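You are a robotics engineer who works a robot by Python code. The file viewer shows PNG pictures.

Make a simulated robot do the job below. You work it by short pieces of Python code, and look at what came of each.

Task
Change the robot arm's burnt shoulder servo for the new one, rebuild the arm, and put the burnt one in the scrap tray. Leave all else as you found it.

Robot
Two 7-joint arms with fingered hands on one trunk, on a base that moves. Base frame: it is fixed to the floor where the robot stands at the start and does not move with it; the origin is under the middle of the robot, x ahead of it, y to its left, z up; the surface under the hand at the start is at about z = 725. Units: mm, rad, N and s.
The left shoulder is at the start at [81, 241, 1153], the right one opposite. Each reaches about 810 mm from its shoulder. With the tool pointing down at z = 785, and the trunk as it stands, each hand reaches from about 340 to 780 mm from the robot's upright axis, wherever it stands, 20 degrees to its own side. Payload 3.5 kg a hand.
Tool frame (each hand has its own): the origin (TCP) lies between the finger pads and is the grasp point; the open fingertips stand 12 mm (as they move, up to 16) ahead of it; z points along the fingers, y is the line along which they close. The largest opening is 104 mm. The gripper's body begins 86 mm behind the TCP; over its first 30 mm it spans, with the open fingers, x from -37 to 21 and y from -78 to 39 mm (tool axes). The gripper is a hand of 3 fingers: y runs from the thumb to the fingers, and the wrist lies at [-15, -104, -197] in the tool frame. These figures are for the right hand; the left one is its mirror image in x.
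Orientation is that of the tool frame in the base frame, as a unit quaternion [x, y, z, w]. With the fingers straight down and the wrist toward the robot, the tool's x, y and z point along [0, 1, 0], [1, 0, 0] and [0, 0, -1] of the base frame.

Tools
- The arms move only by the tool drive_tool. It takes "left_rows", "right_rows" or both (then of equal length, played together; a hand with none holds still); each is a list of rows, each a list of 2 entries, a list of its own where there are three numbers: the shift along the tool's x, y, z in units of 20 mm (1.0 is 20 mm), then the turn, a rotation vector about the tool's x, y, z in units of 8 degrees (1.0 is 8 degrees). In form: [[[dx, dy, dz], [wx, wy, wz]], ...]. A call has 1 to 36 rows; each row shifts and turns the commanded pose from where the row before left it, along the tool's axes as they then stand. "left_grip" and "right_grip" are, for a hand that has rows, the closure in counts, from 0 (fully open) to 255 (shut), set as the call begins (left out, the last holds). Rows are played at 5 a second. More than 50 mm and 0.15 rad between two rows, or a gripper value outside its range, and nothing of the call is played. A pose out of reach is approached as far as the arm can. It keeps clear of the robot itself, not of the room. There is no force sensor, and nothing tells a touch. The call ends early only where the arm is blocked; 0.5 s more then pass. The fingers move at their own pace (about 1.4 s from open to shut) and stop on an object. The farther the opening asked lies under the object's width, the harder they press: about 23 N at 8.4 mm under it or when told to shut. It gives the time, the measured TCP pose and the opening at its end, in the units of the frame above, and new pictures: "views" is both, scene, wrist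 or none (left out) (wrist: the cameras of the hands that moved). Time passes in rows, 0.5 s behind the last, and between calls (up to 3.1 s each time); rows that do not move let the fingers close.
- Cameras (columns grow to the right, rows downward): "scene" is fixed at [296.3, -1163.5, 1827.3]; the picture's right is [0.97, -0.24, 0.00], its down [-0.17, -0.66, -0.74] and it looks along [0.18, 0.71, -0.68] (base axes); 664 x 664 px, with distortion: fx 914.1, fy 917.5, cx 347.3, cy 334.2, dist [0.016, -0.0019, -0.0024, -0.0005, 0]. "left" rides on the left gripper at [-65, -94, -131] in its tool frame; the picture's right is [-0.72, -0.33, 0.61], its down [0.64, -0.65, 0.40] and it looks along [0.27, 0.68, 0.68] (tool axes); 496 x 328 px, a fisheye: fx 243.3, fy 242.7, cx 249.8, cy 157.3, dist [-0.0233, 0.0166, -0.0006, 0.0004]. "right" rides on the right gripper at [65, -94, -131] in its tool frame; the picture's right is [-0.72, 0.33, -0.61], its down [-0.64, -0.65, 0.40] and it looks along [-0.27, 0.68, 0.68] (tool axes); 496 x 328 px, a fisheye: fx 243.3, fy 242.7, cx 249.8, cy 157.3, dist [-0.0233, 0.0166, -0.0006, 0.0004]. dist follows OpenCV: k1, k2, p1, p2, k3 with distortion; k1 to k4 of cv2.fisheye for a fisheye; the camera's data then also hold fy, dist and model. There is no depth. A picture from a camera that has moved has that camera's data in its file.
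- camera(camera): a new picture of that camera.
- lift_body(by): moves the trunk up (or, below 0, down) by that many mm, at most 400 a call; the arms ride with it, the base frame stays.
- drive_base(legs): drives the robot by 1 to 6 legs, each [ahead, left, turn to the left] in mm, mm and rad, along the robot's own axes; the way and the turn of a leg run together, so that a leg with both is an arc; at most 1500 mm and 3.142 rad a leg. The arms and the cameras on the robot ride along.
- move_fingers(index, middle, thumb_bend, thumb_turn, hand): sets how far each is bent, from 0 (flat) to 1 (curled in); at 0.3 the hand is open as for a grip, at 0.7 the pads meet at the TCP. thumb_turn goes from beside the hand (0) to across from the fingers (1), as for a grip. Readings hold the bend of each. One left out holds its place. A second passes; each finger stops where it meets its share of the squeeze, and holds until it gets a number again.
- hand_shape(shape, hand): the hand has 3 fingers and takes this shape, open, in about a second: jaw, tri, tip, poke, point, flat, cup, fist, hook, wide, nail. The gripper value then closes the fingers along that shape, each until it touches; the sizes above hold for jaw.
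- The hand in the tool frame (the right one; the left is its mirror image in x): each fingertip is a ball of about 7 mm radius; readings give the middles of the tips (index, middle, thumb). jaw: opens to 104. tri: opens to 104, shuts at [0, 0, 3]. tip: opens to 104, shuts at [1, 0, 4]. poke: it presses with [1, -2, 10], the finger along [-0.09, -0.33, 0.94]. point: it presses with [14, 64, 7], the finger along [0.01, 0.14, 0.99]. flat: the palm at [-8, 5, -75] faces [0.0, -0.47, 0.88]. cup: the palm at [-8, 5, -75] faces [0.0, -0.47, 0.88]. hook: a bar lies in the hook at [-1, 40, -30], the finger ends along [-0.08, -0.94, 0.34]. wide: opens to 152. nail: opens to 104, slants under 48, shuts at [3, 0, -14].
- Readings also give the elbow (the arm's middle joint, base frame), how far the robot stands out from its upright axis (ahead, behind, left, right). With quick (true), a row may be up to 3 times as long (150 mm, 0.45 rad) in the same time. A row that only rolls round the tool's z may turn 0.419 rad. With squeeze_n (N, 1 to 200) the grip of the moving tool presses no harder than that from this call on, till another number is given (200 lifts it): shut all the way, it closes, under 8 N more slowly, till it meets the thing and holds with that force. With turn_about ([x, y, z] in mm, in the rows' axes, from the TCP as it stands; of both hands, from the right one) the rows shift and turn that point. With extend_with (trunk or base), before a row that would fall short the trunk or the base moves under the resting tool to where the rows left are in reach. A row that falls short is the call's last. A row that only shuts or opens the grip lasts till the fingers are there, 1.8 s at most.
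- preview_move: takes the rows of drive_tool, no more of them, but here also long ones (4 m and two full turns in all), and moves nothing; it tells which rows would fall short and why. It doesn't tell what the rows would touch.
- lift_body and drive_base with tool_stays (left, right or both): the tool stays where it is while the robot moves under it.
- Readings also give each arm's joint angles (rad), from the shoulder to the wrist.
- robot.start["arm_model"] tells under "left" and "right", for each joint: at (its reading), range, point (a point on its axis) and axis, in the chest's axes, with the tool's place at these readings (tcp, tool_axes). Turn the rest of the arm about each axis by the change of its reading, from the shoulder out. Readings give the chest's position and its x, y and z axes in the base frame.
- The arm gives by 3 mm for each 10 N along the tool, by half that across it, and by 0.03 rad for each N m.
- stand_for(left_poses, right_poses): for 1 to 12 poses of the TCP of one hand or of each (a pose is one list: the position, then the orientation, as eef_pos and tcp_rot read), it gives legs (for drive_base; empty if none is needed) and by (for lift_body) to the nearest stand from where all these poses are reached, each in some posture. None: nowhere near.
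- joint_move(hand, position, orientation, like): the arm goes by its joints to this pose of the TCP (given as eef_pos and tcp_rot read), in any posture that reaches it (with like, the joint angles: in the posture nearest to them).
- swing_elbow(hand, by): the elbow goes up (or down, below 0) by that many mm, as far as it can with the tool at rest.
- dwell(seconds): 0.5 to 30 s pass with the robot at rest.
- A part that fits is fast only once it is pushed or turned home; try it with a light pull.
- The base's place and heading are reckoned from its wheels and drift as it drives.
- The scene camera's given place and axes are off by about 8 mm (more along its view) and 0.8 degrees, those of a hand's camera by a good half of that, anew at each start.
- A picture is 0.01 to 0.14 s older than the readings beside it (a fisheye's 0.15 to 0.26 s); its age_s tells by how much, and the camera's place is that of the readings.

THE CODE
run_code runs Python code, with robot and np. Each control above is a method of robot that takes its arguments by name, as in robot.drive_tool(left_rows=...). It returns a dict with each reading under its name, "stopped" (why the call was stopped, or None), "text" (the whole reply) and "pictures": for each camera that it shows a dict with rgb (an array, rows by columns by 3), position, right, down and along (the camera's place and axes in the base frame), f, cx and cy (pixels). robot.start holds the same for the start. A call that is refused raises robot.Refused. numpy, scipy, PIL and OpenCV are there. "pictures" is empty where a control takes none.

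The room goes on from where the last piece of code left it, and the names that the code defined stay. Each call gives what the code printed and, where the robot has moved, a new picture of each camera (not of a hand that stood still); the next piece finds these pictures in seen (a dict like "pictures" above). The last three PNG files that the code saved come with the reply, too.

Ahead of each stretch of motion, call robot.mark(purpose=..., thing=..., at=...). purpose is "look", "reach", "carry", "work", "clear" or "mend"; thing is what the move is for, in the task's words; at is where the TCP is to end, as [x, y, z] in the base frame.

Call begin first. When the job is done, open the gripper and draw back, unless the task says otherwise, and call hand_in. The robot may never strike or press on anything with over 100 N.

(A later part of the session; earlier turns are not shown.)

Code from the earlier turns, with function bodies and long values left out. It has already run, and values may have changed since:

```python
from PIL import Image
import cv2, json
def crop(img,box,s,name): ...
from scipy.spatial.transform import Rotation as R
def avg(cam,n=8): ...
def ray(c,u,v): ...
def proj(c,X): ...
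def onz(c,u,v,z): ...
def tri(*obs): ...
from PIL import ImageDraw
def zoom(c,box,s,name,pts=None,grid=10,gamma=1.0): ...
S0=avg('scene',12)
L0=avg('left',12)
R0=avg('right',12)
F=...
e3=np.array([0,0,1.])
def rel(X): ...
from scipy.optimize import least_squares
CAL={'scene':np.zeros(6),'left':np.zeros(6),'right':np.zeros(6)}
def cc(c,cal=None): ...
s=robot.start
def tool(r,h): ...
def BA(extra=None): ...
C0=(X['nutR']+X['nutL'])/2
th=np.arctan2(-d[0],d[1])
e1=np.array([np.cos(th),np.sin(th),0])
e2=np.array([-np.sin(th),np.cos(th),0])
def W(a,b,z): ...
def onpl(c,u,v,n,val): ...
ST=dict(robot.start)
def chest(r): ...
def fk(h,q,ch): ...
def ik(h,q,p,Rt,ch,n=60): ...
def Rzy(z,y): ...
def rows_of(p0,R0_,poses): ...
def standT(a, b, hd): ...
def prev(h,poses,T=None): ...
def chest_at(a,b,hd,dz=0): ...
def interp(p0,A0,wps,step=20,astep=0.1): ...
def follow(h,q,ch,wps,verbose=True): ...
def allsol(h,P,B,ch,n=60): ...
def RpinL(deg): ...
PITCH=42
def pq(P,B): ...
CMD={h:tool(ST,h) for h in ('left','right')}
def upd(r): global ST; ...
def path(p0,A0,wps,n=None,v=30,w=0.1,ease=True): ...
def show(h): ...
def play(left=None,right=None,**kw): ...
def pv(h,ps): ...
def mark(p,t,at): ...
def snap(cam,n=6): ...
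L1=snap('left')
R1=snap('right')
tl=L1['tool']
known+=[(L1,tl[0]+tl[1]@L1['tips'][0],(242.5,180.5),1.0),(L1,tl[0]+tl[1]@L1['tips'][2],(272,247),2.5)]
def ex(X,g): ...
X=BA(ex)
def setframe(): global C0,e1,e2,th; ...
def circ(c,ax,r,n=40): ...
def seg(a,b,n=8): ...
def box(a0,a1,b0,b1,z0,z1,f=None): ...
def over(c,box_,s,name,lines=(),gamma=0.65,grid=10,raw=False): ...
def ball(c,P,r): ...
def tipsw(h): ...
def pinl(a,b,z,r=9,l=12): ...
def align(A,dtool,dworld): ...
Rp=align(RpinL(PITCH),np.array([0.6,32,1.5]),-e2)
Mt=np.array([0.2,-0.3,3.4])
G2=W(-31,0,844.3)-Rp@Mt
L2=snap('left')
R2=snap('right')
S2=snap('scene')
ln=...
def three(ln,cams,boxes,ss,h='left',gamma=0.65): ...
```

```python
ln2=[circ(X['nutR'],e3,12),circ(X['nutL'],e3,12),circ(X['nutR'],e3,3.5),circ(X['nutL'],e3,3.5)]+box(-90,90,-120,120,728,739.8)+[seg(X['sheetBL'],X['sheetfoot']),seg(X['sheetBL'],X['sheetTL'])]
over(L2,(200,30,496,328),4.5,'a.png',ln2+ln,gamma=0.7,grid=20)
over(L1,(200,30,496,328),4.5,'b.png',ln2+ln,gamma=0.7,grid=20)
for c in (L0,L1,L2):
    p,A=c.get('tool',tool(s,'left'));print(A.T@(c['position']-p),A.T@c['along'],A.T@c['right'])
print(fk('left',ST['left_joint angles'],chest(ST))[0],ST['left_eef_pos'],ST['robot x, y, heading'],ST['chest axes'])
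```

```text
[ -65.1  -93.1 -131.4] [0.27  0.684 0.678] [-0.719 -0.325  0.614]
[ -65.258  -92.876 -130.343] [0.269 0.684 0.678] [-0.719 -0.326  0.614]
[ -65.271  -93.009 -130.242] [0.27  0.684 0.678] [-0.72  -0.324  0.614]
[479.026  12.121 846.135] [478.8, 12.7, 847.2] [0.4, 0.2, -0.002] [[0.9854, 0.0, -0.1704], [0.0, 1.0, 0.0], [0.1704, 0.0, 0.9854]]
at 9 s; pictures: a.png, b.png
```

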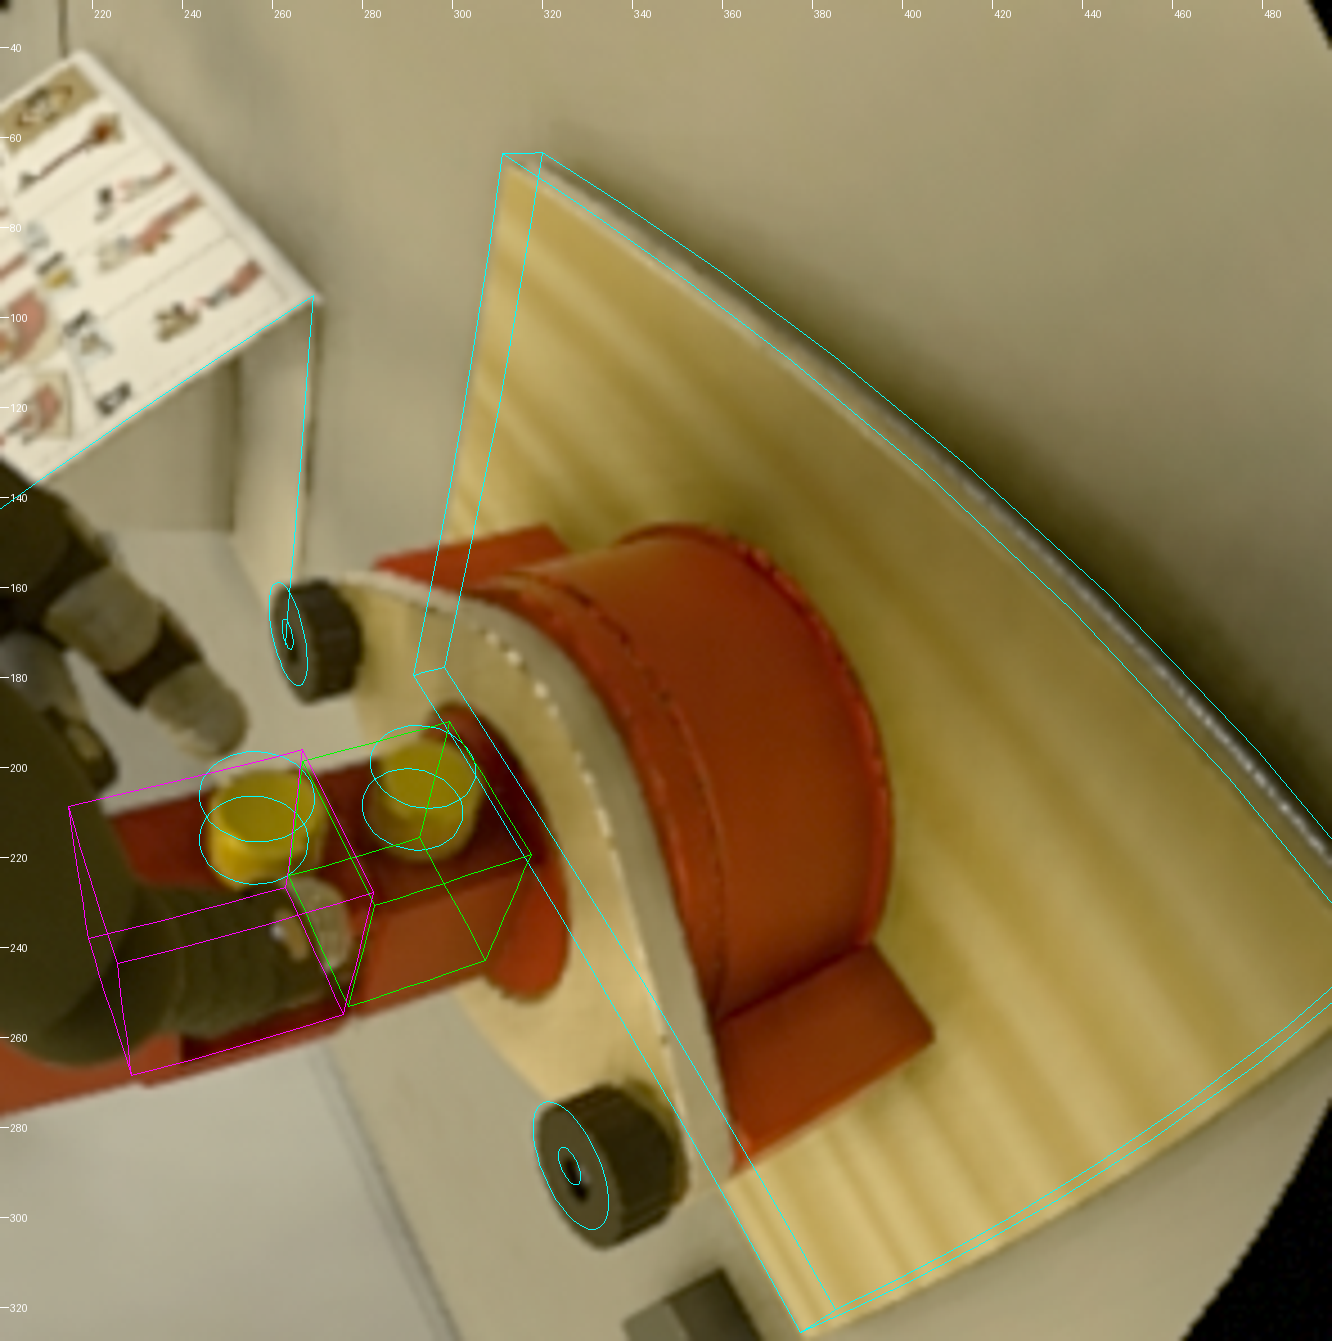

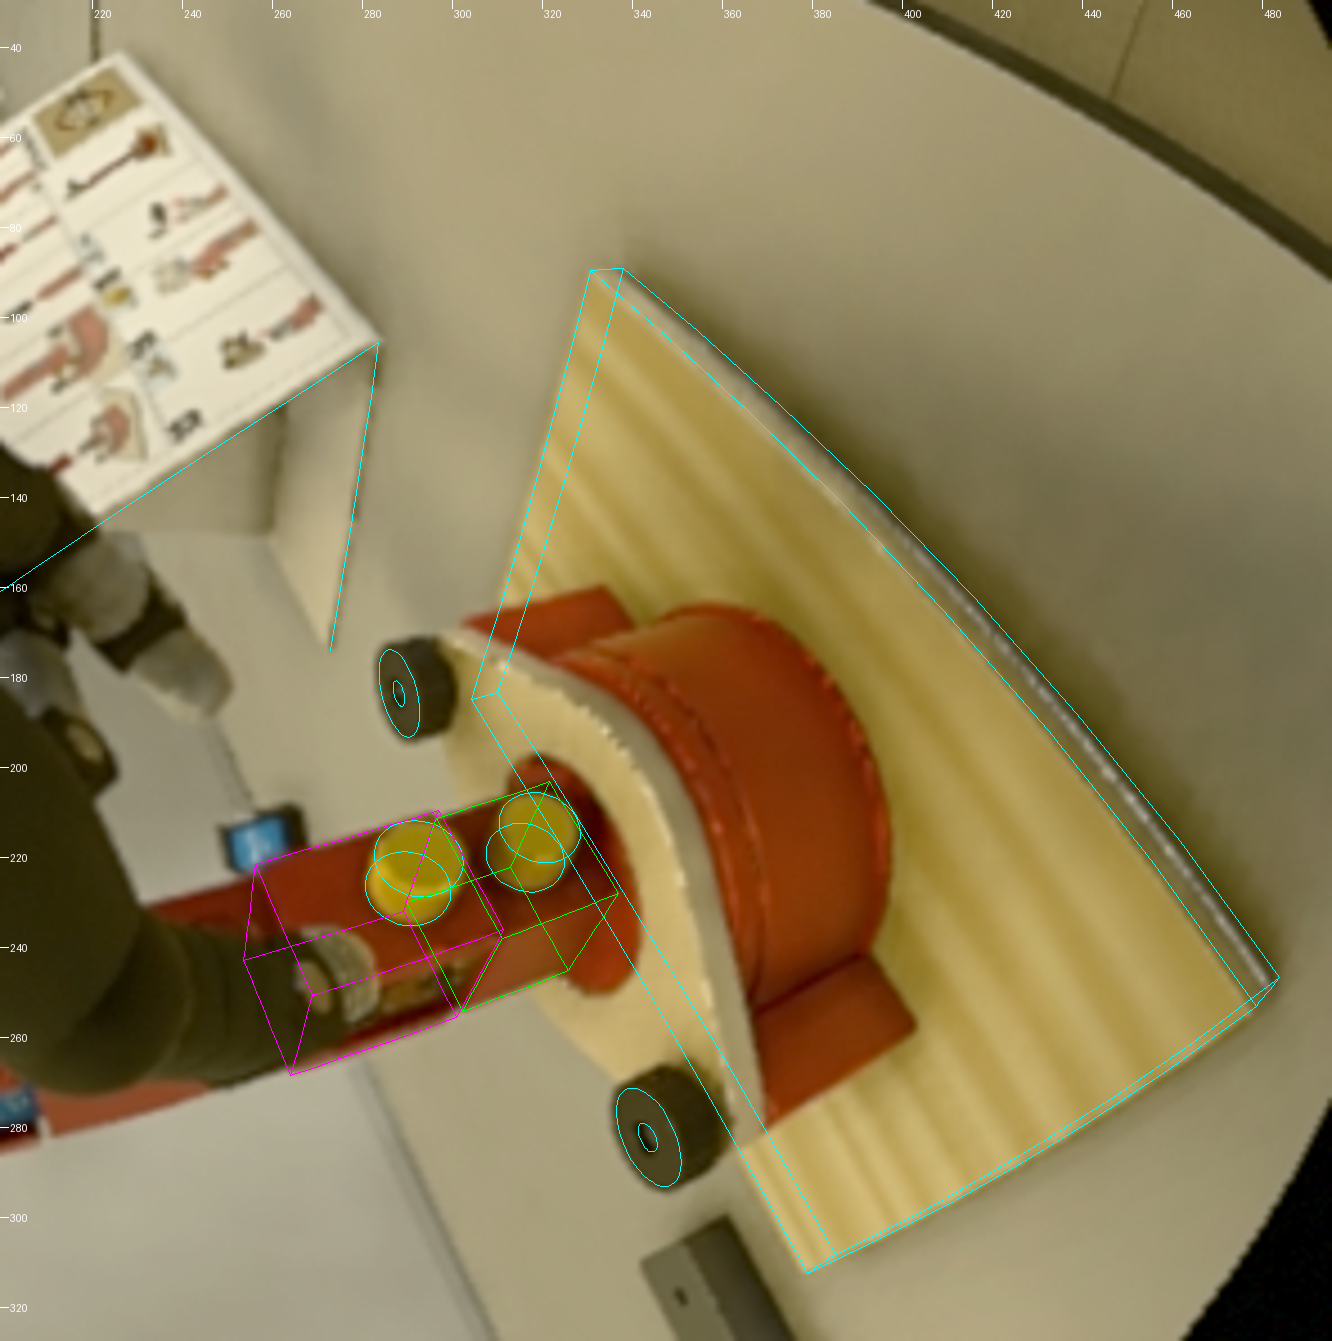

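```python
L0['tool']=tool(s,'left');R0['tool']=tool(s,'right');L0['tips']=np.array(s['left_fingertips']);R0['tips']=np.array(s['right_fingertips'])
def cc(c,cal=None,dv=None):
    d=(cal or CAL)[c['name']]
    B=np.c_[c['right'],c['down'],c['along']]
    U,_,Vt=np.linalg.svd(B);B=U@Vt
    B2=B@R.from_rotvec(d[3:]).as_matrix();pos=np.array(c['position'])+B@d[:3]
    o=dict(c)
    if 'tool' in c:
        dv=c.get('dv',np.zeros(6)) if dv is None else dv
        Q=R.from_rotvec(dv[3:]).as_matrix();p=c['tool'][0]
        pos=p+dv[:3]+Q@(pos-p);B2=Q@B2;o['true']=(p+dv[:3],Q@c['tool'][1])
    o['position']=pos;o['right'],o['down'],o['along']=B2.T
    return o
def truetips(c):
    p,A=cc(c)['true'];return c['tips']@A.T+p
zoom(L2,(235,150,365,315),8,'a.png',gamma=0.6)
zoom(L2,(255,50,335,110),10,'b.png',gamma=0.8)
zoom(L2,(330,230,420,328),10,'c.png',gamma=0.7)
```

```text
at 9 s; pictures: a.png, b.png, c.png
```

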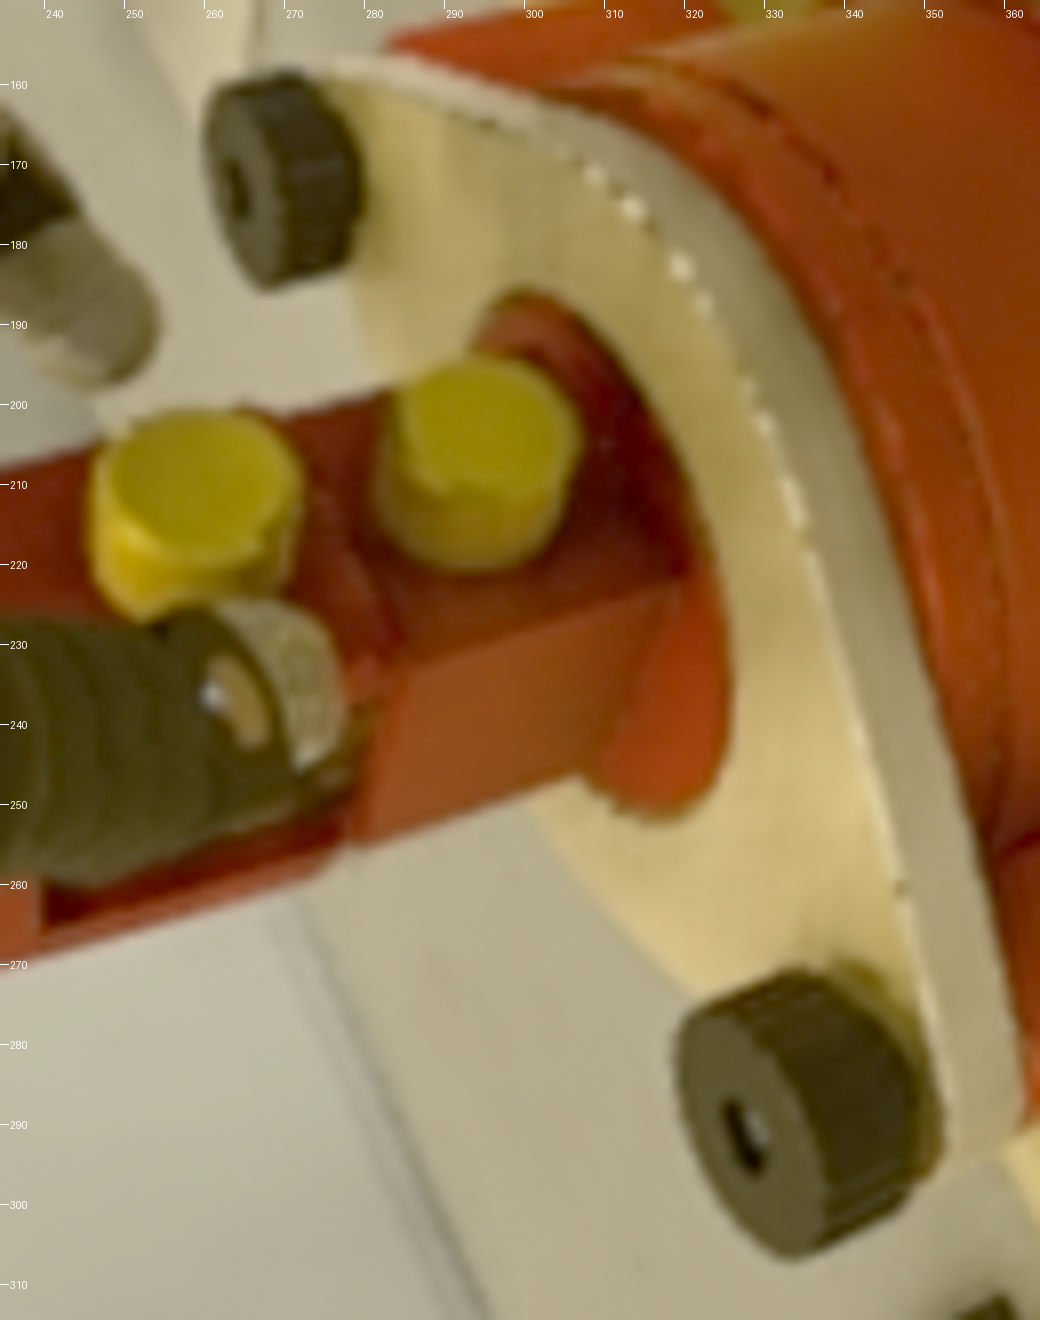

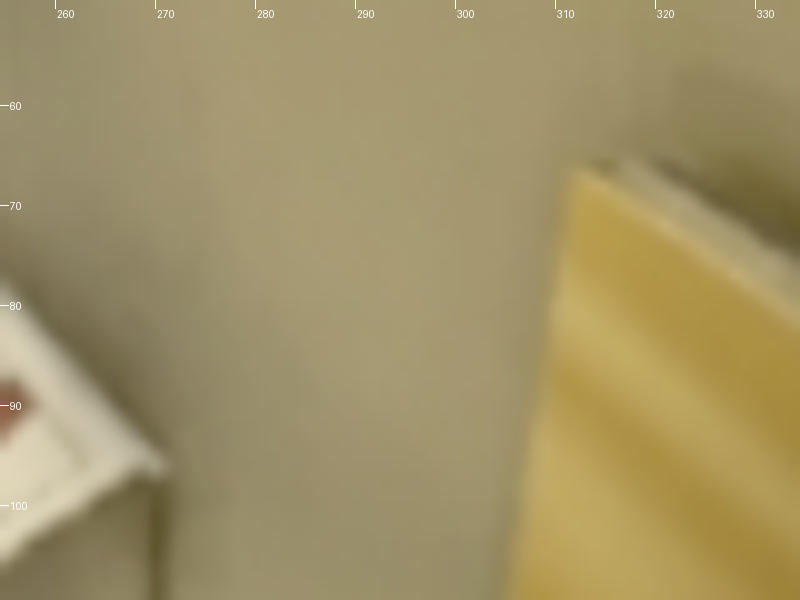

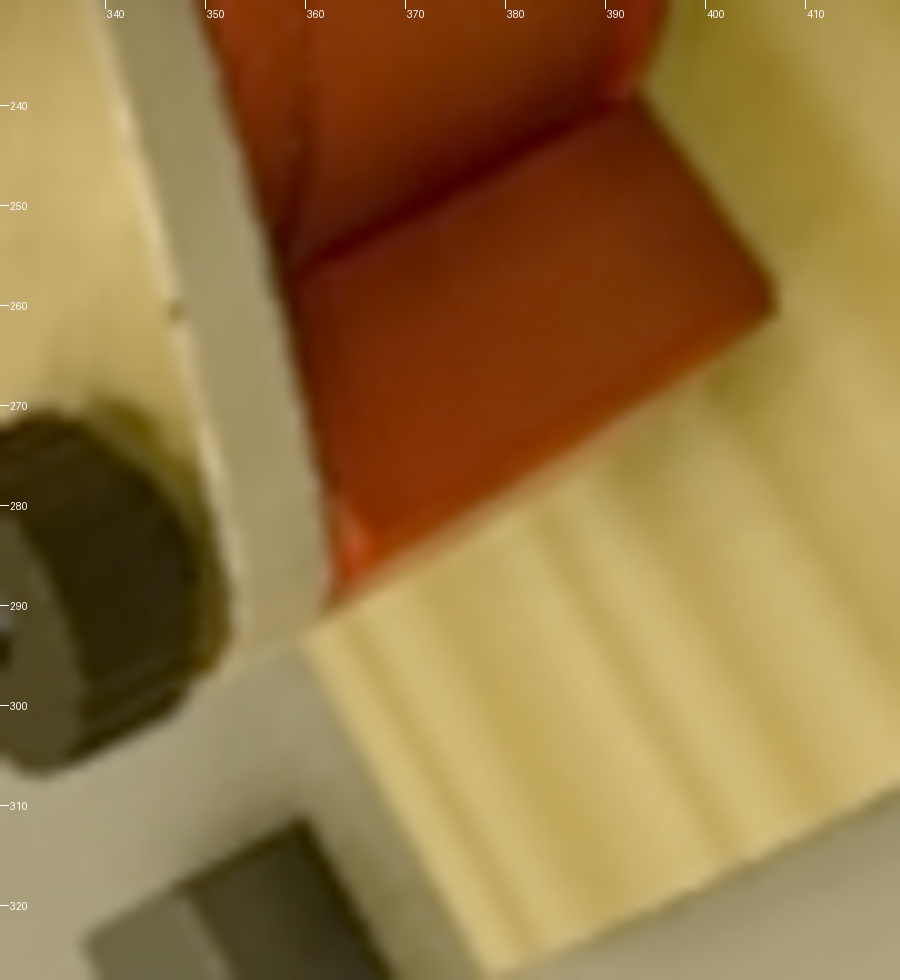

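```python
F['nutR']+=[(L2,264.2,173)];F['nutL']+=[(L2,327.8,291.3)];F['B']+=[(L2,312,65.7)];F['D']+=[(L2,378.3,327)]
F['p1']+=[(L2,295.3,202.7)];F['p2']+=[(L2,259,209.6)];F['sheetBL']+=[(L2,270.8,96)];F['lugR_nb']+=[(L2,321.3,146.3)]
F['p2'][1]=(R1,249.7,297.2)
F['sk_nlb']=[(L1,337.3,228),(L2,319.5,222)]
F['sk_flt']=[(L1,303,254.5),(L2,279,256.3)]
# tip sightings: (camera, view that holds the hand pose, tip index, uv, sigma)
TIP=[(S0,R0,2,(293.5,127.0),1.0),(S0,R0,1,(388.3,119.5),1.0),(R0,R0,0,(261,146.5),1.),(R0,R0,1,(274.5,159.5),1.),(R0,R0,2,(208,277),2.5),
(L0,L0,0,(238,153),1.),(L0,L0,1,(224,165.5),1.),(L0,L0,2,(290,283),2.5),(L1,L1,0,(242.5,180.3),0.6),(L1,L1,2,(272,246.5),1.5),(L2,L2,0,(245.8,189.3),0.6),(L2,L2,2,(266.5,235),1.5),
(R1,L1,0,(229.7,313.7),1.),(R1,L2,0,(261.8,295.3),1.),(S0,L2,0,(287.3,296),0.8)]
VIEWS=[L0,R0,L1,R1,L2]
def BA(verbose=True):
    names=list(F);nv=len(VIEWS)
    X0=np.array([X[k] if k in X else tri(*[(cc(c),u,v) for c,u,v in F[k]])[0] for k in names])
    def res(x):
        cal={'scene':x[:6],'left':x[6:12],'right':x[12:18]}
        dv={id(c):x[18+6*i:24+6*i] for i,c in enumerate(VIEWS)}
        Y=dict(zip(names,x[18+6*nv:].reshape(-1,3)));r=[];cache={}
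        def g(c):
            if id(c) not in cache: cache[id(c)]=cc(c,cal,dv.get(id(c)))
            return cache[id(c)]
        for k in names:
            for c,u,v in F[k]: r+=list((proj(g(c),Y[k])[0]-[u,v])/0.35)
        for c,hv,i,uv,sg in TIP:
            p,A=g(hv)['true'];r+=list((proj(g(c),p+A@hv['tips'][i])[0]-uv)/sg)
        r+=list(x[:3]/[5,5,15])+list(x[3:6]/0.009)
        for o in (6,12): r+=list(x[o:o+3]/3)+list(x[o+3:o+6]/0.006)
        for d in dv.values(): r+=list(d[:3]/0.7)+list(d[3:]/0.004)
        for grp in (['A','B','C','D','lugR_nb','lugR_fb'],['nutR','nutL'],['g1','g2'],['h1','h2','h3','h4','h5'],['t_nl','t_nr','t_fr','t_fl'],['corner','sheetBL','sheetfoot']):
            z=np.array([Y[k][2] for k in grp]); r+=list((z-z.mean())/(0.4 if grp[0]!='corner' else 2))
        r+=list(((Y['nutR']+Y['nutL'])/2-(Y['A']+Y['C']+Y['B']+Y['D'])/4)[:2]/0.5)
        r+=[(np.linalg.norm(Y[a]-Y[b])-L)/0.5 for a,b,L in (('A','B',240),('C','D',240),('A','D',180),('B','C',180),('h1','h5',160))]
        return np.array(r)
    x0=np.r_[CAL['scene'],CAL['left'],CAL['right'],np.concatenate([c.get('dv',np.zeros(6)) for c in VIEWS]),X0.ravel()]
    sol=least_squares(res,x0,loss='soft_l1',x_scale='jac',max_nfev=25)
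    x=sol.x
    CAL.update({'scene':x[:6],'left':x[6:12],'right':x[12:18]})
    for i,c in enumerate(VIEWS): c['dv']=x[18+6*i:24+6*i]
    print('rms',np.sqrt(np.mean(sol.fun**2)))
    return dict(zip(names,x[18+6*nv:].reshape(-1,3)))
X=BA();print(CAL);setframe()
for c in VIEWS: print(c['name'],c['dv'])
for k in X: print(k,rel(X[k]),[np.round(proj(cc(c),X[k])[0]-[u,v],1).tolist() for c,u,v in F[k]])
for c,hv,i,uv,sg in TIP: print(c['name'],np.round(proj(cc(c),truetips(hv)[i])[0]-uv,1),end='; ')
print([rel(t) for t in truetips(L2)])
```

```text
rms 0.6282854516606875
{'scene': array([ -4.767,   9.244, -28.489,   0.007,   0.005,   0.004]), 'left': array([-0.681, -3.231,  0.143, -0.003,  0.008, -0.006]), 'right': array([-0.348, -0.075,  1.418, -0.008,  0.   , -0.   ])}
[510.505  24.752   0.   ] 18.637744090246848
left [ 0.042 -0.092 -0.013  0.     0.001  0.   ]
right [-0.214  0.09   0.366  0.    -0.     0.002]
left [ 0.094  1.08  -0.14  -0.001  0.004  0.006]
right [ 0.6    0.074 -0.194 -0.003  0.005 -0.   ]
left [-0.332 -1.15   0.057 -0.001 -0.001 -0.   ]
A [-89.9 119.9 739.1] [[-0.1, -0.0], [-0.2, 0.4], [-0.2, 0.7], [-0.2, 0.0]]
B [ -90.  -119.9  739.4] [[-0.1, 0.3], [-0.0, -0.0], [-0.3, -0.2], [-1.0, 0.1], [0.5, -0.1]]
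C [  89.9 -120.5  739.1] [[-0.0, -0.3], [-0.0, 0.0], [0.1, -0.2]]
nutR [  0.1 -66.4 811.4] [[0.2, -0.0], [0.5, 0.0], [-0.3, 0.2], [-0.2, 0.1], [0.3, -0.3]]
nutL [ -0.1  66.4 811.4] [[0.2, -0.5], [-0.2, -0.2], [0.1, 0.1], [0.2, -0.4], [-0.1, -0.0]]
g1 [ -12.8  -29.7 1071.1] [[0.4, 0.1], [-0.2, -0.0], [0.2, 0.1]]
g2 [  13.3  -30.  1071. ] [[-0.2, 0.1], [0.1, -0.1], [-0.0, -0.1]]
camtop [   0.4   13.7 1094.4] [[0.0, -0.1], [0.0, 0.2], [-0.1, -0.0]]
h1 [157.6 108.9 747.3] [[-0.0, -0.1], [0.2, -0.0], [0.1, -0.0], [0.1, 0.1]]
h2 [158.2 148.8 747.3] [[0.0, -0.0], [-0.0, 0.0], [0.0, 0.0]]
h3 [158.3 188.7 747.4] [[-0.1, 0.1], [0.1, -0.0], [-0.1, -0.0]]
h4 [158.2 229.2 747.3] [[-0.0, 0.0], [-0.0, -0.0]]
h5 [158.1 268.9 747.3] [[-0.1, -0.0], [0.1, -0.1]]
servo [ 374.5 -250.8  776.1] [[0.1, -0.1], [0.2, 0.0], [0.1, 0.5]]
t_nl [309.3 309.1 757.7] [[0.1, -0.4], [-0.1, 0.1], [0.2, -0.0]]
t_nr [315.3 161.6 757.7] [[-0.2, -0.1], [-0.1, -0.3], [0.2, -0.4]]
t_fr [428.3 163.6 757.8] [[-0.2, 0.2], [0.5, 0.0], [-0.4, 0.0]]
t_fl [419.7 314.5 757.9] [[0.4, 0.5], [-0.4, 0.1], [-0.2, 0.3]]
corner [450.4 692.  728.1] [[0.1, -0.1], [0.0, 0.1], [0.1, 0.1]]
sheetBL [  14.  -251.4  727.5] [[0.0, 0.0], [-0.4, -0.2], [0.0, -0.3], [0.3, -0.8], [-0.3, 0.2]]
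sheetTL [ 166.3 -251.8  987.3] [[0.0, -0.0], [-0.0, 0.1]]
sheetfoot [ 204.6 -253.7  727.3] [[0.5, 0.1], [0.1, 0.4], [-0.1, 0.2]]
D [ 90.1 119.4 739.3] [[-0.0, -0.3], [0.0, 0.2], [0.1, -0.1]]
p1 [-30.6  -0.  813.9] [[0.5, -0.2], [-0.0, 0.3], [0.5, -0.4], [-0.2, 0.1]]
p2 [-35.6   0.6 843.5] [[-0.1, 0.3], [0.4, 0.3], [-0.1, -0.0], [-0.0, -0.0]]
p4 [-35.1  -0.1 945.3] [[-0.0, 0.1], [0.1, -0.1]]
p5 [ -32.    14.2 1000.6] [[0.1, -0.2], [-0.3, 0.1]]
p6 [ -34.9   16.3 1029.3] [[0.1, -0.2], [-0.4, 0.1]]
lugR_nb [-10.1 -76.4 739.3] [[-0.2, 0.3], [-0.1, -0.4], [0.3, -0.3], [-0.2, 0.1]]
lugR_fb [ 10.7 -76.6 739.3] [[0.0, 0.2], [-0.1, -0.1]]
sk_nlb [-19.5  16.7 798.4] [[-0.0, 0.0], [0.0, -0.0]]
sk_flt [ 16.9  17.7 828.8] [[-0.0, 0.1], [0.0, -0.1]]
scene [ 0.9 -0.3]; scene [-0.9  1. ]; right [-0.7  0.1]; right [-0.4 -0. ]; right [1.5 0.6]; left [-0.  -0.7]; left [ 0.2 -1.2]; left [-2.2  0.4]; left [-0.2  0.4]; left [-1.1  0.2]; left [0.1 0.1]; left [0.7 0.6]; right [-0.   0.4]; right [ 0.2 -0. ]; scene [0.6 0.2]; [array([-32.6, -22.9, 845.5]), array([-63.1,   2.6, 885. ]), array([-31.3,  20.2, 844.4])]
at 9 s; pictures: none, as the robot has not moved
```

```python
Rp=align(RpinL(PITCH),np.array([0.7,32,0.8]),-e2)
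p,A=CMD['left'];M=p+A@Mt
M2=M+1.2*e1+1.5*e2-1.2*e3
G2=M2-Rp@Mt
r=play(left=[(G2,Rp)]*5,left_grip=255,squeeze_n=15)
L3=snap('left');R3=snap('right');S3=snap('scene')
ln=pinl(-31,0,814)+pinl(-35.2,0.3,843.8)+[(x,(0,255,0)) for x in box(-19,19,-16.5,16.5,798.5,828.7)]+[(x,(255,0,255)) for x in box(-22.7,22.7,-16,16,829,871)]
R3['dv']=R1['dv']
three(ln,(L3,R3,S3),((210,160,330,280),(215,255,305,328),(250,255,330,330)),(9,12,12))
```

```text
t 10.2 stopped None chest [60.9, -0.5, 1155.9]
left rel [-32.3  -1.  846.1] meas-cmd [ 0.1 -1.1  0.9] rot [ 0.01  0.1  -0.27] w 17.1 tips [[-0.6, 12.3, 4.0], [8.6, -2.4, -50.2], [-0.8, -17.3, 1.7]] q [1.368, 0.459, -1.806, 2.124, 0.049, -1.213, 0.447] elb [ -55.  359. 1046.]
at 11 s; pictures: scene, left, a.png, b.png, c.png
```

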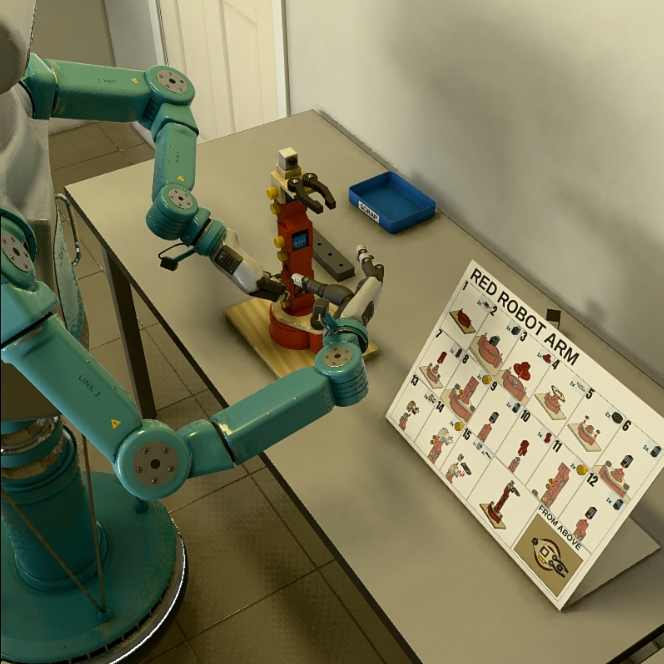

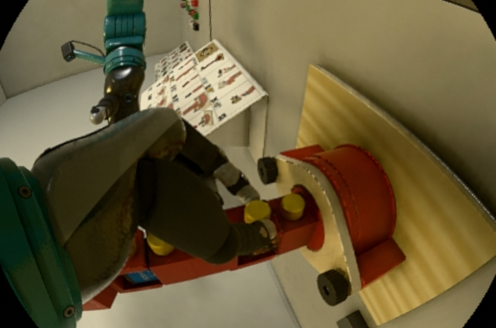

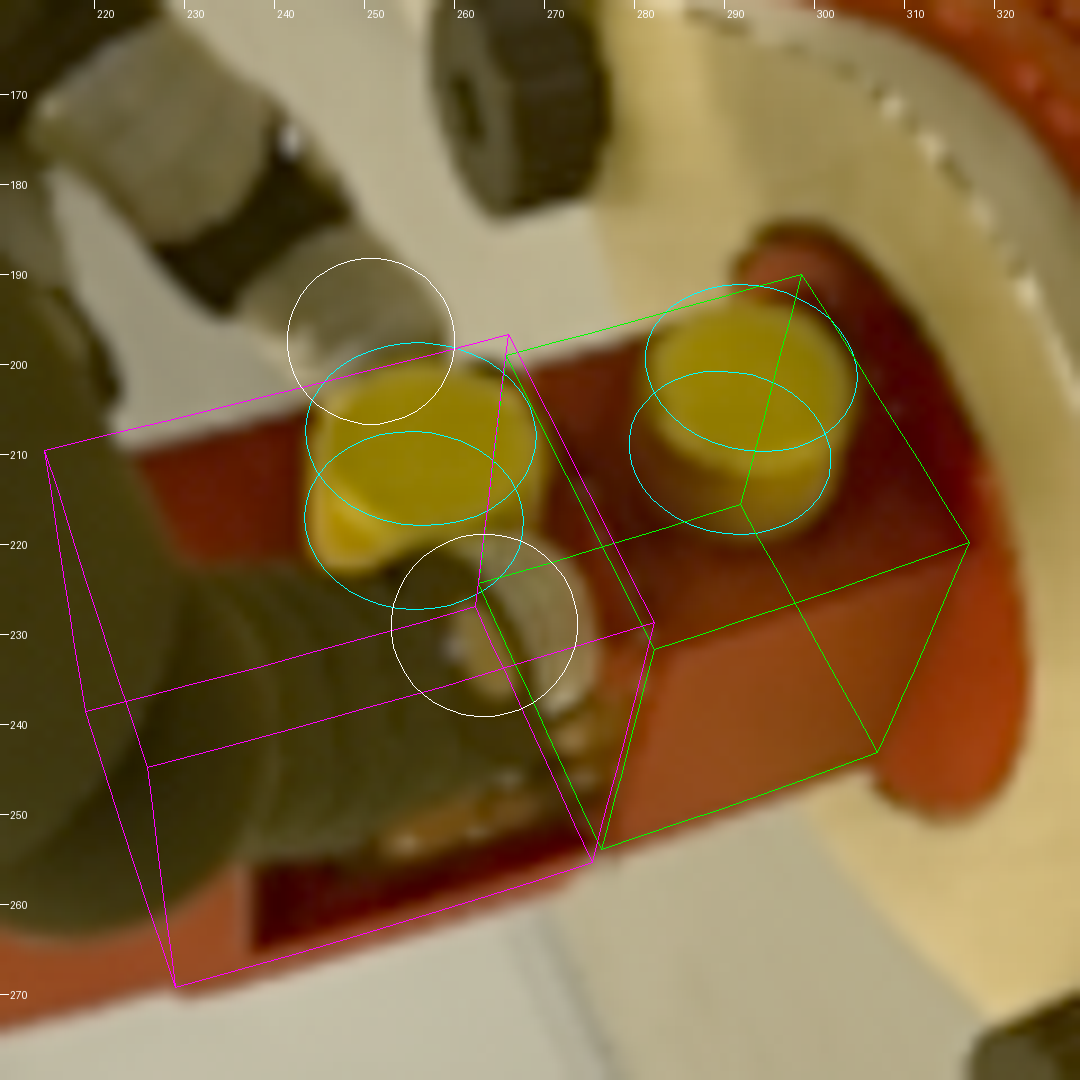

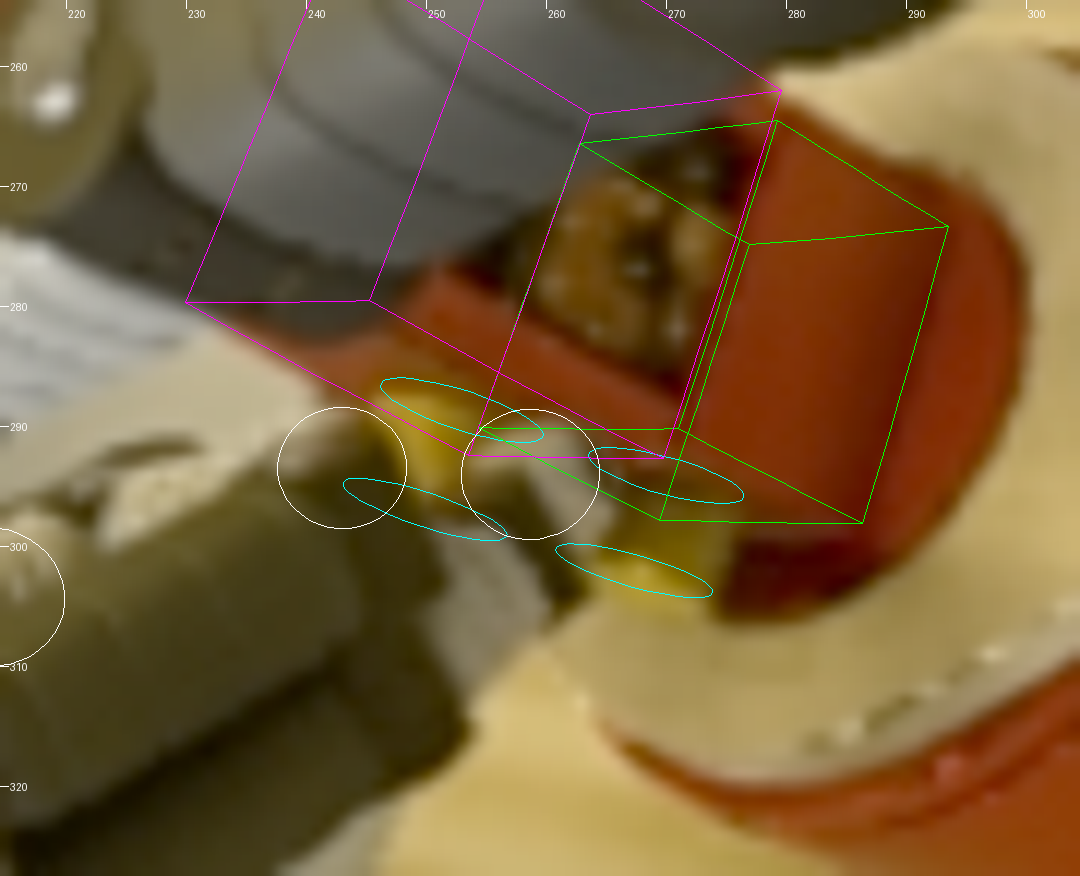

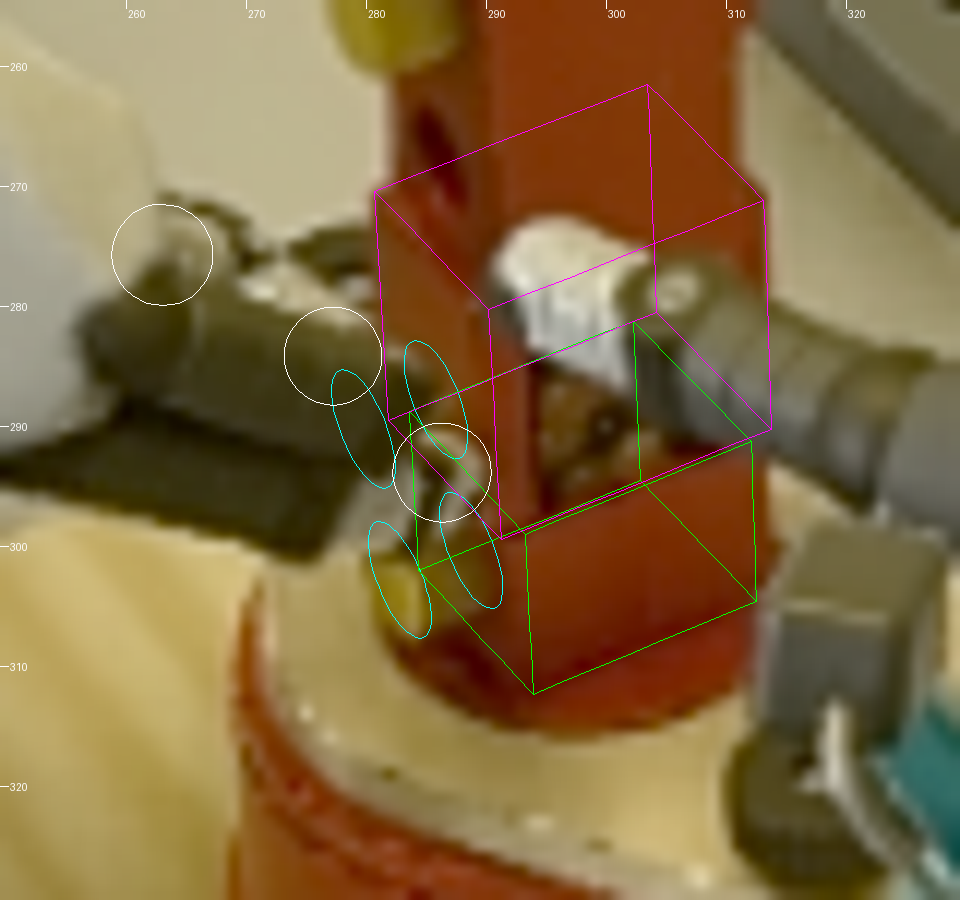

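```python
def shift(a,b,box_):
    x0,y0,x1,y1=box_
    A=cv2.cvtColor(a['rgb'],cv2.COLOR_RGB2GRAY)[y0:y1,x0:x1].astype(np.float32);B=cv2.cvtColor(b['rgb'],cv2.COLOR_RGB2GRAY)[y0:y1,x0:x1].astype(np.float32)
    try:
        cc_,Wm=cv2.findTransformECC(A,B,np.eye(2,3,dtype=np.float32),cv2.MOTION_TRANSLATION,(3,100,1e-5),None,1)
        return np.round(Wm[:,2],2),round(cc_,3)
    except Exception as e: return 'fail'
def moved(a,b): print('top',shift(a,b,(265,143,340,215)),'mid',shift(a,b,(270,215,315,262)),'board',shift(a,b,(235,325,300,350)),'rail',shift(a,b,(316,235,350,270)))
moved(S0,S2);moved(S0,S3)
GR2=CMD['left']
mark('work','upper shoulder pin',GR2[0]-40*e1)
r=play(left=[(GR2[0]-d*e1,Rp) for d in (1.5,3.2,5,7)])
L4=snap('left');R4=snap('right');S4=snap('scene');R4['dv']=R1['dv'];moved(S0,S4)
three(ln,(L4,R4,S4),((210,160,330,280),(215,255,305,328),(250,255,330,330)),(9,12,12))
```

```text
top (array([ 0.07, -0.01], dtype=float32), 0.983) mid (array([-0.03, -0.  ], dtype=float32), 0.99) board (array([0.37, 1.  ], dtype=float32), 0.884) rail (array([0.03, 0.02], dtype=float32), 0.997)
top (array([-0.25, -0.09], dtype=float32), 0.976) mid (array([-0.1 , -0.26], dtype=float32), 0.984) board (array([0.4 , 1.01], dtype=float32), 0.887) rail (array([0.03, 0.02], dtype=float32), 0.997)
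t 12.0 stopped None chest [61.4, -0.3, 1155.8]
left rel [-36.4   1.5 844.9] meas-cmd [ 3.   1.3 -0.3] rot [-0.01 -0.1   0.01] w 16.7 tips [[-2.0, 11.3, 2.7], [9.2, -2.0, -59.0], [0.1, -16.6, 2.3]] q [1.358, 0.45, -1.808, 2.135, 0.035, -1.239, 0.449] elb [ -59.  356. 1042.]
top (array([-4.44,  0.55], dtype=float32), 0.965) mid (array([-2.38,  0.3 ], dtype=float32), 0.947) board (array([0.37, 0.9 ], dtype=float32), 0.882) rail (array([0.03, 0.02], dtype=float32), 0.997)
at 13 s; pictures: scene, left, a.png, b.png, c.png
```

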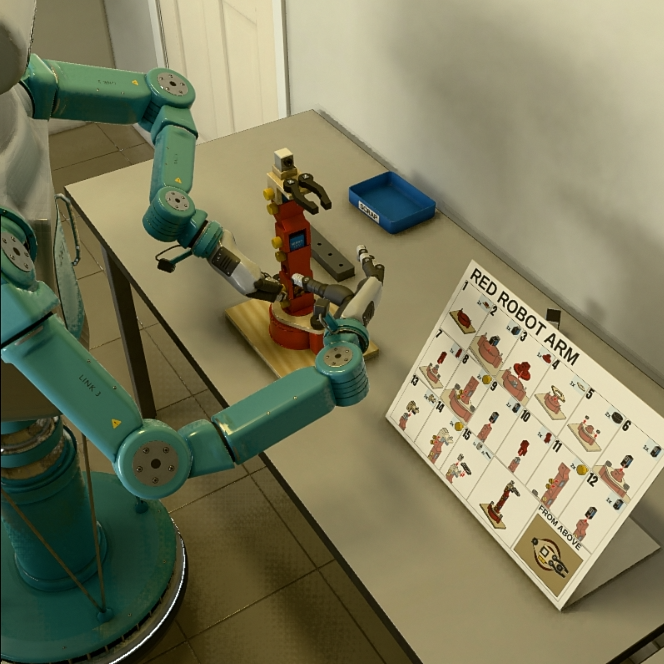

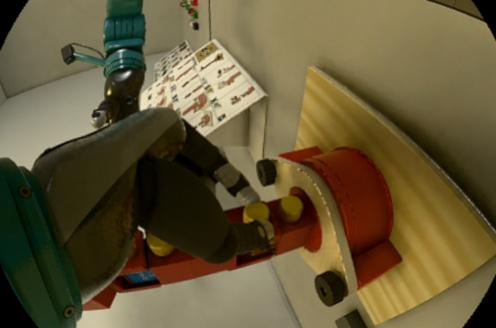

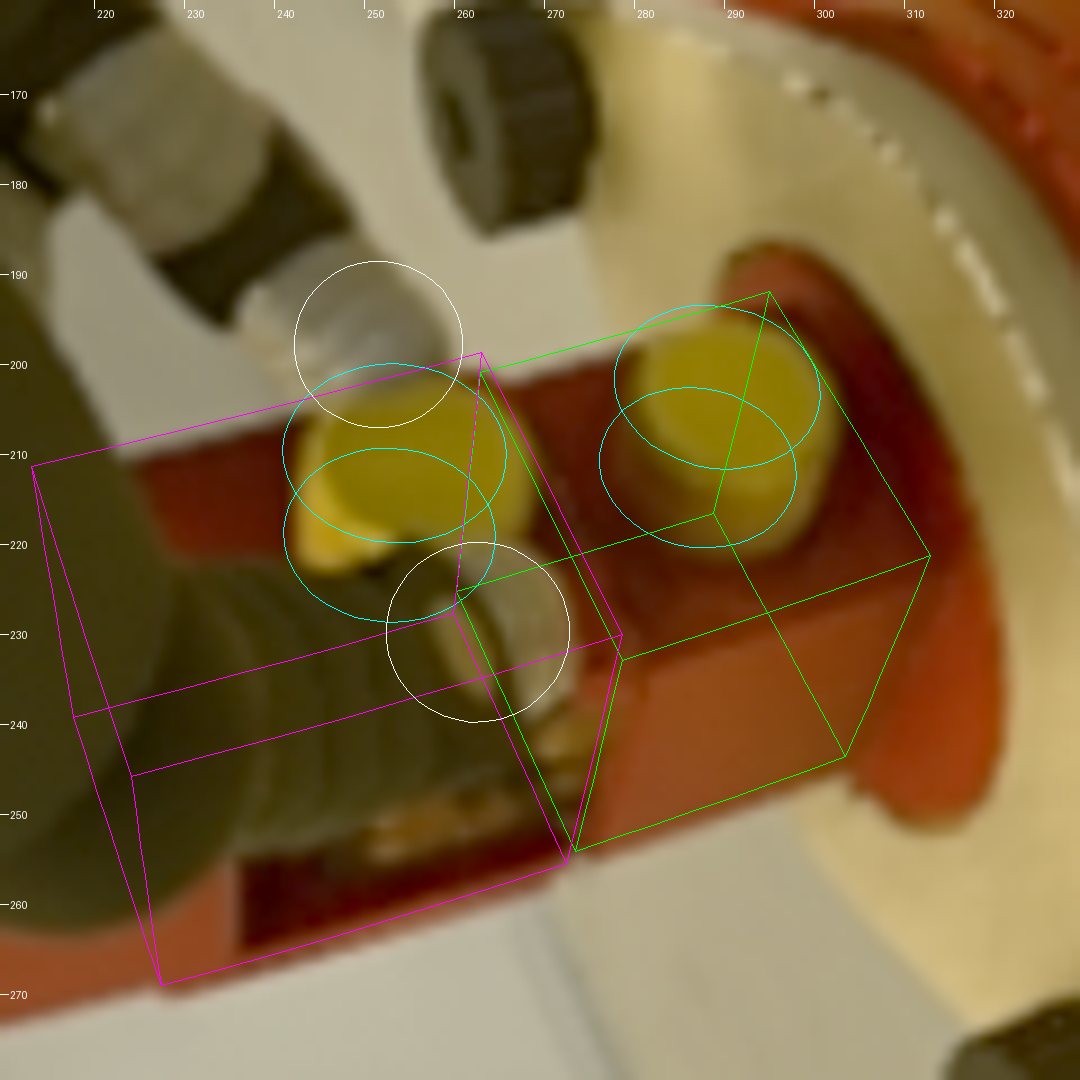

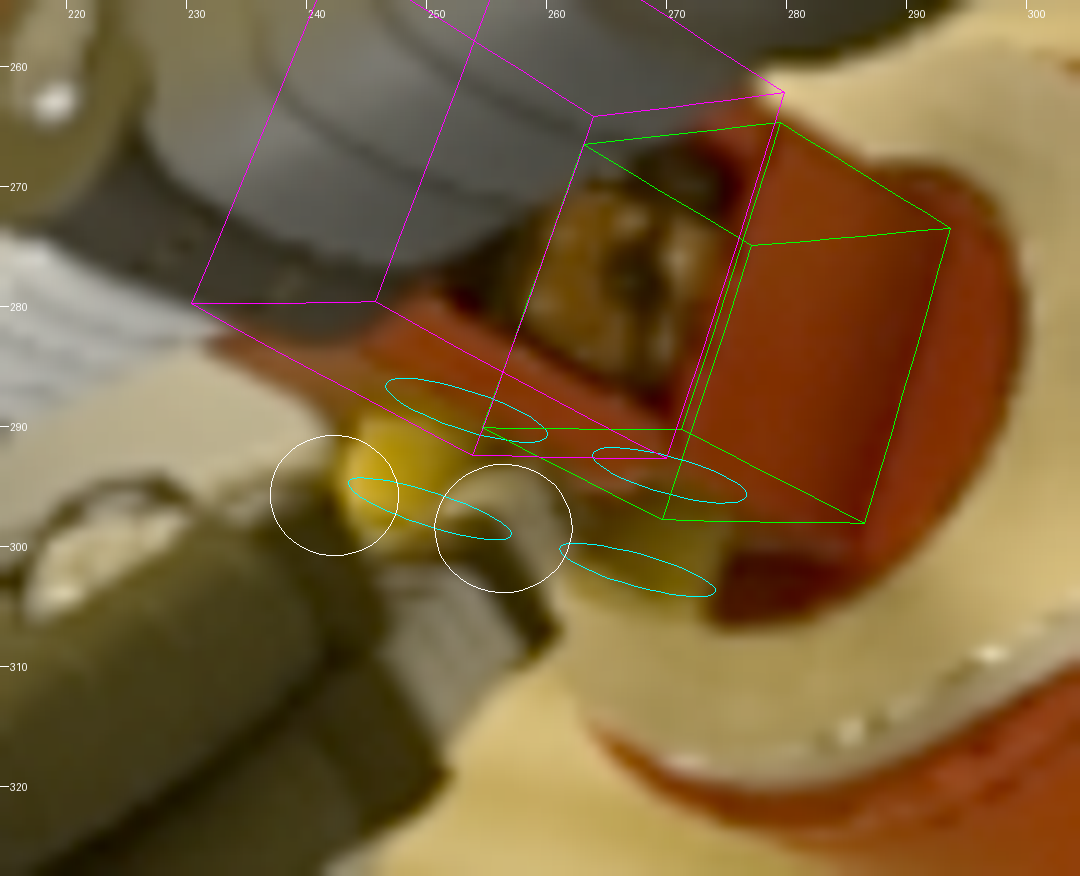

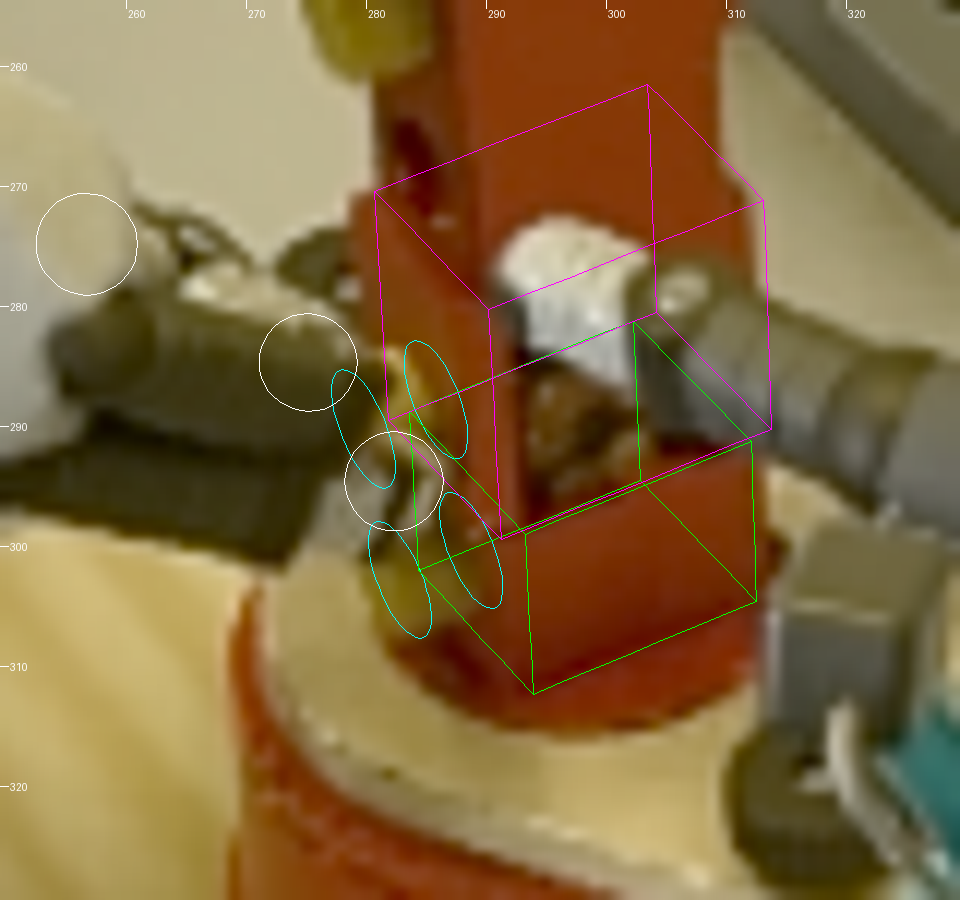

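```python
mark('mend','robot arm',GR2[0])
r=play(left=[(GR2[0]-d*e1,Rp) for d in (5,2.5,0.8,0)])
S5=snap('scene');moved(S0,S5)
G=(0,255,0);Mg=(255,0,255)
up=pinl(-31,0,915)+pinl(-35,0,945)+pinl(-31,15,1000)+pinl(-35,15,1030)+[(x,G) for x in box(-19,19,-16.3,16.3,871,929)]+[(x,Mg) for x in box(-22.7,22.7,-16,16,929.5,972)]+[(x,G) for x in box(-19,19,-1.3,31.3,986,1014)]+[circ(W(-19,0,885),e1,8)]
over(R1,(120,170,260,290),9,'a.png',up,gamma=0.55)
over(L1,(90,215,240,320),9,'b.png',up,gamma=0.5)
over(S0,(260,190,325,285),12,'c.png',up,gamma=0.6)
```

```text
t 13.8 stopped None chest [60.9, -0.5, 1155.4]
left rel [-34.    0.1 846.2] meas-cmd [-1.5 -0.   1. ] rot [ 0.11  0.04 -0.21] w 14.7 tips [[-0.9, 11.1, 4.5], [9.2, -2.0, -59.0], [0.0, -16.9, 3.1]] q [1.379, 0.454, -1.817, 2.129, 0.049, -1.222, 0.457] elb [ -54.  358. 1047.]
top (array([-0.1 , -0.66], dtype=float32), 0.974) mid (array([ 0.15, -0.56], dtype=float32), 0.985) board (array([0.35, 0.94], dtype=float32), 0.888) rail (array([0.03, 0.01], dtype=float32), 0.997)
at 14 s; pictures: scene, left, a.png, b.png, c.png
```

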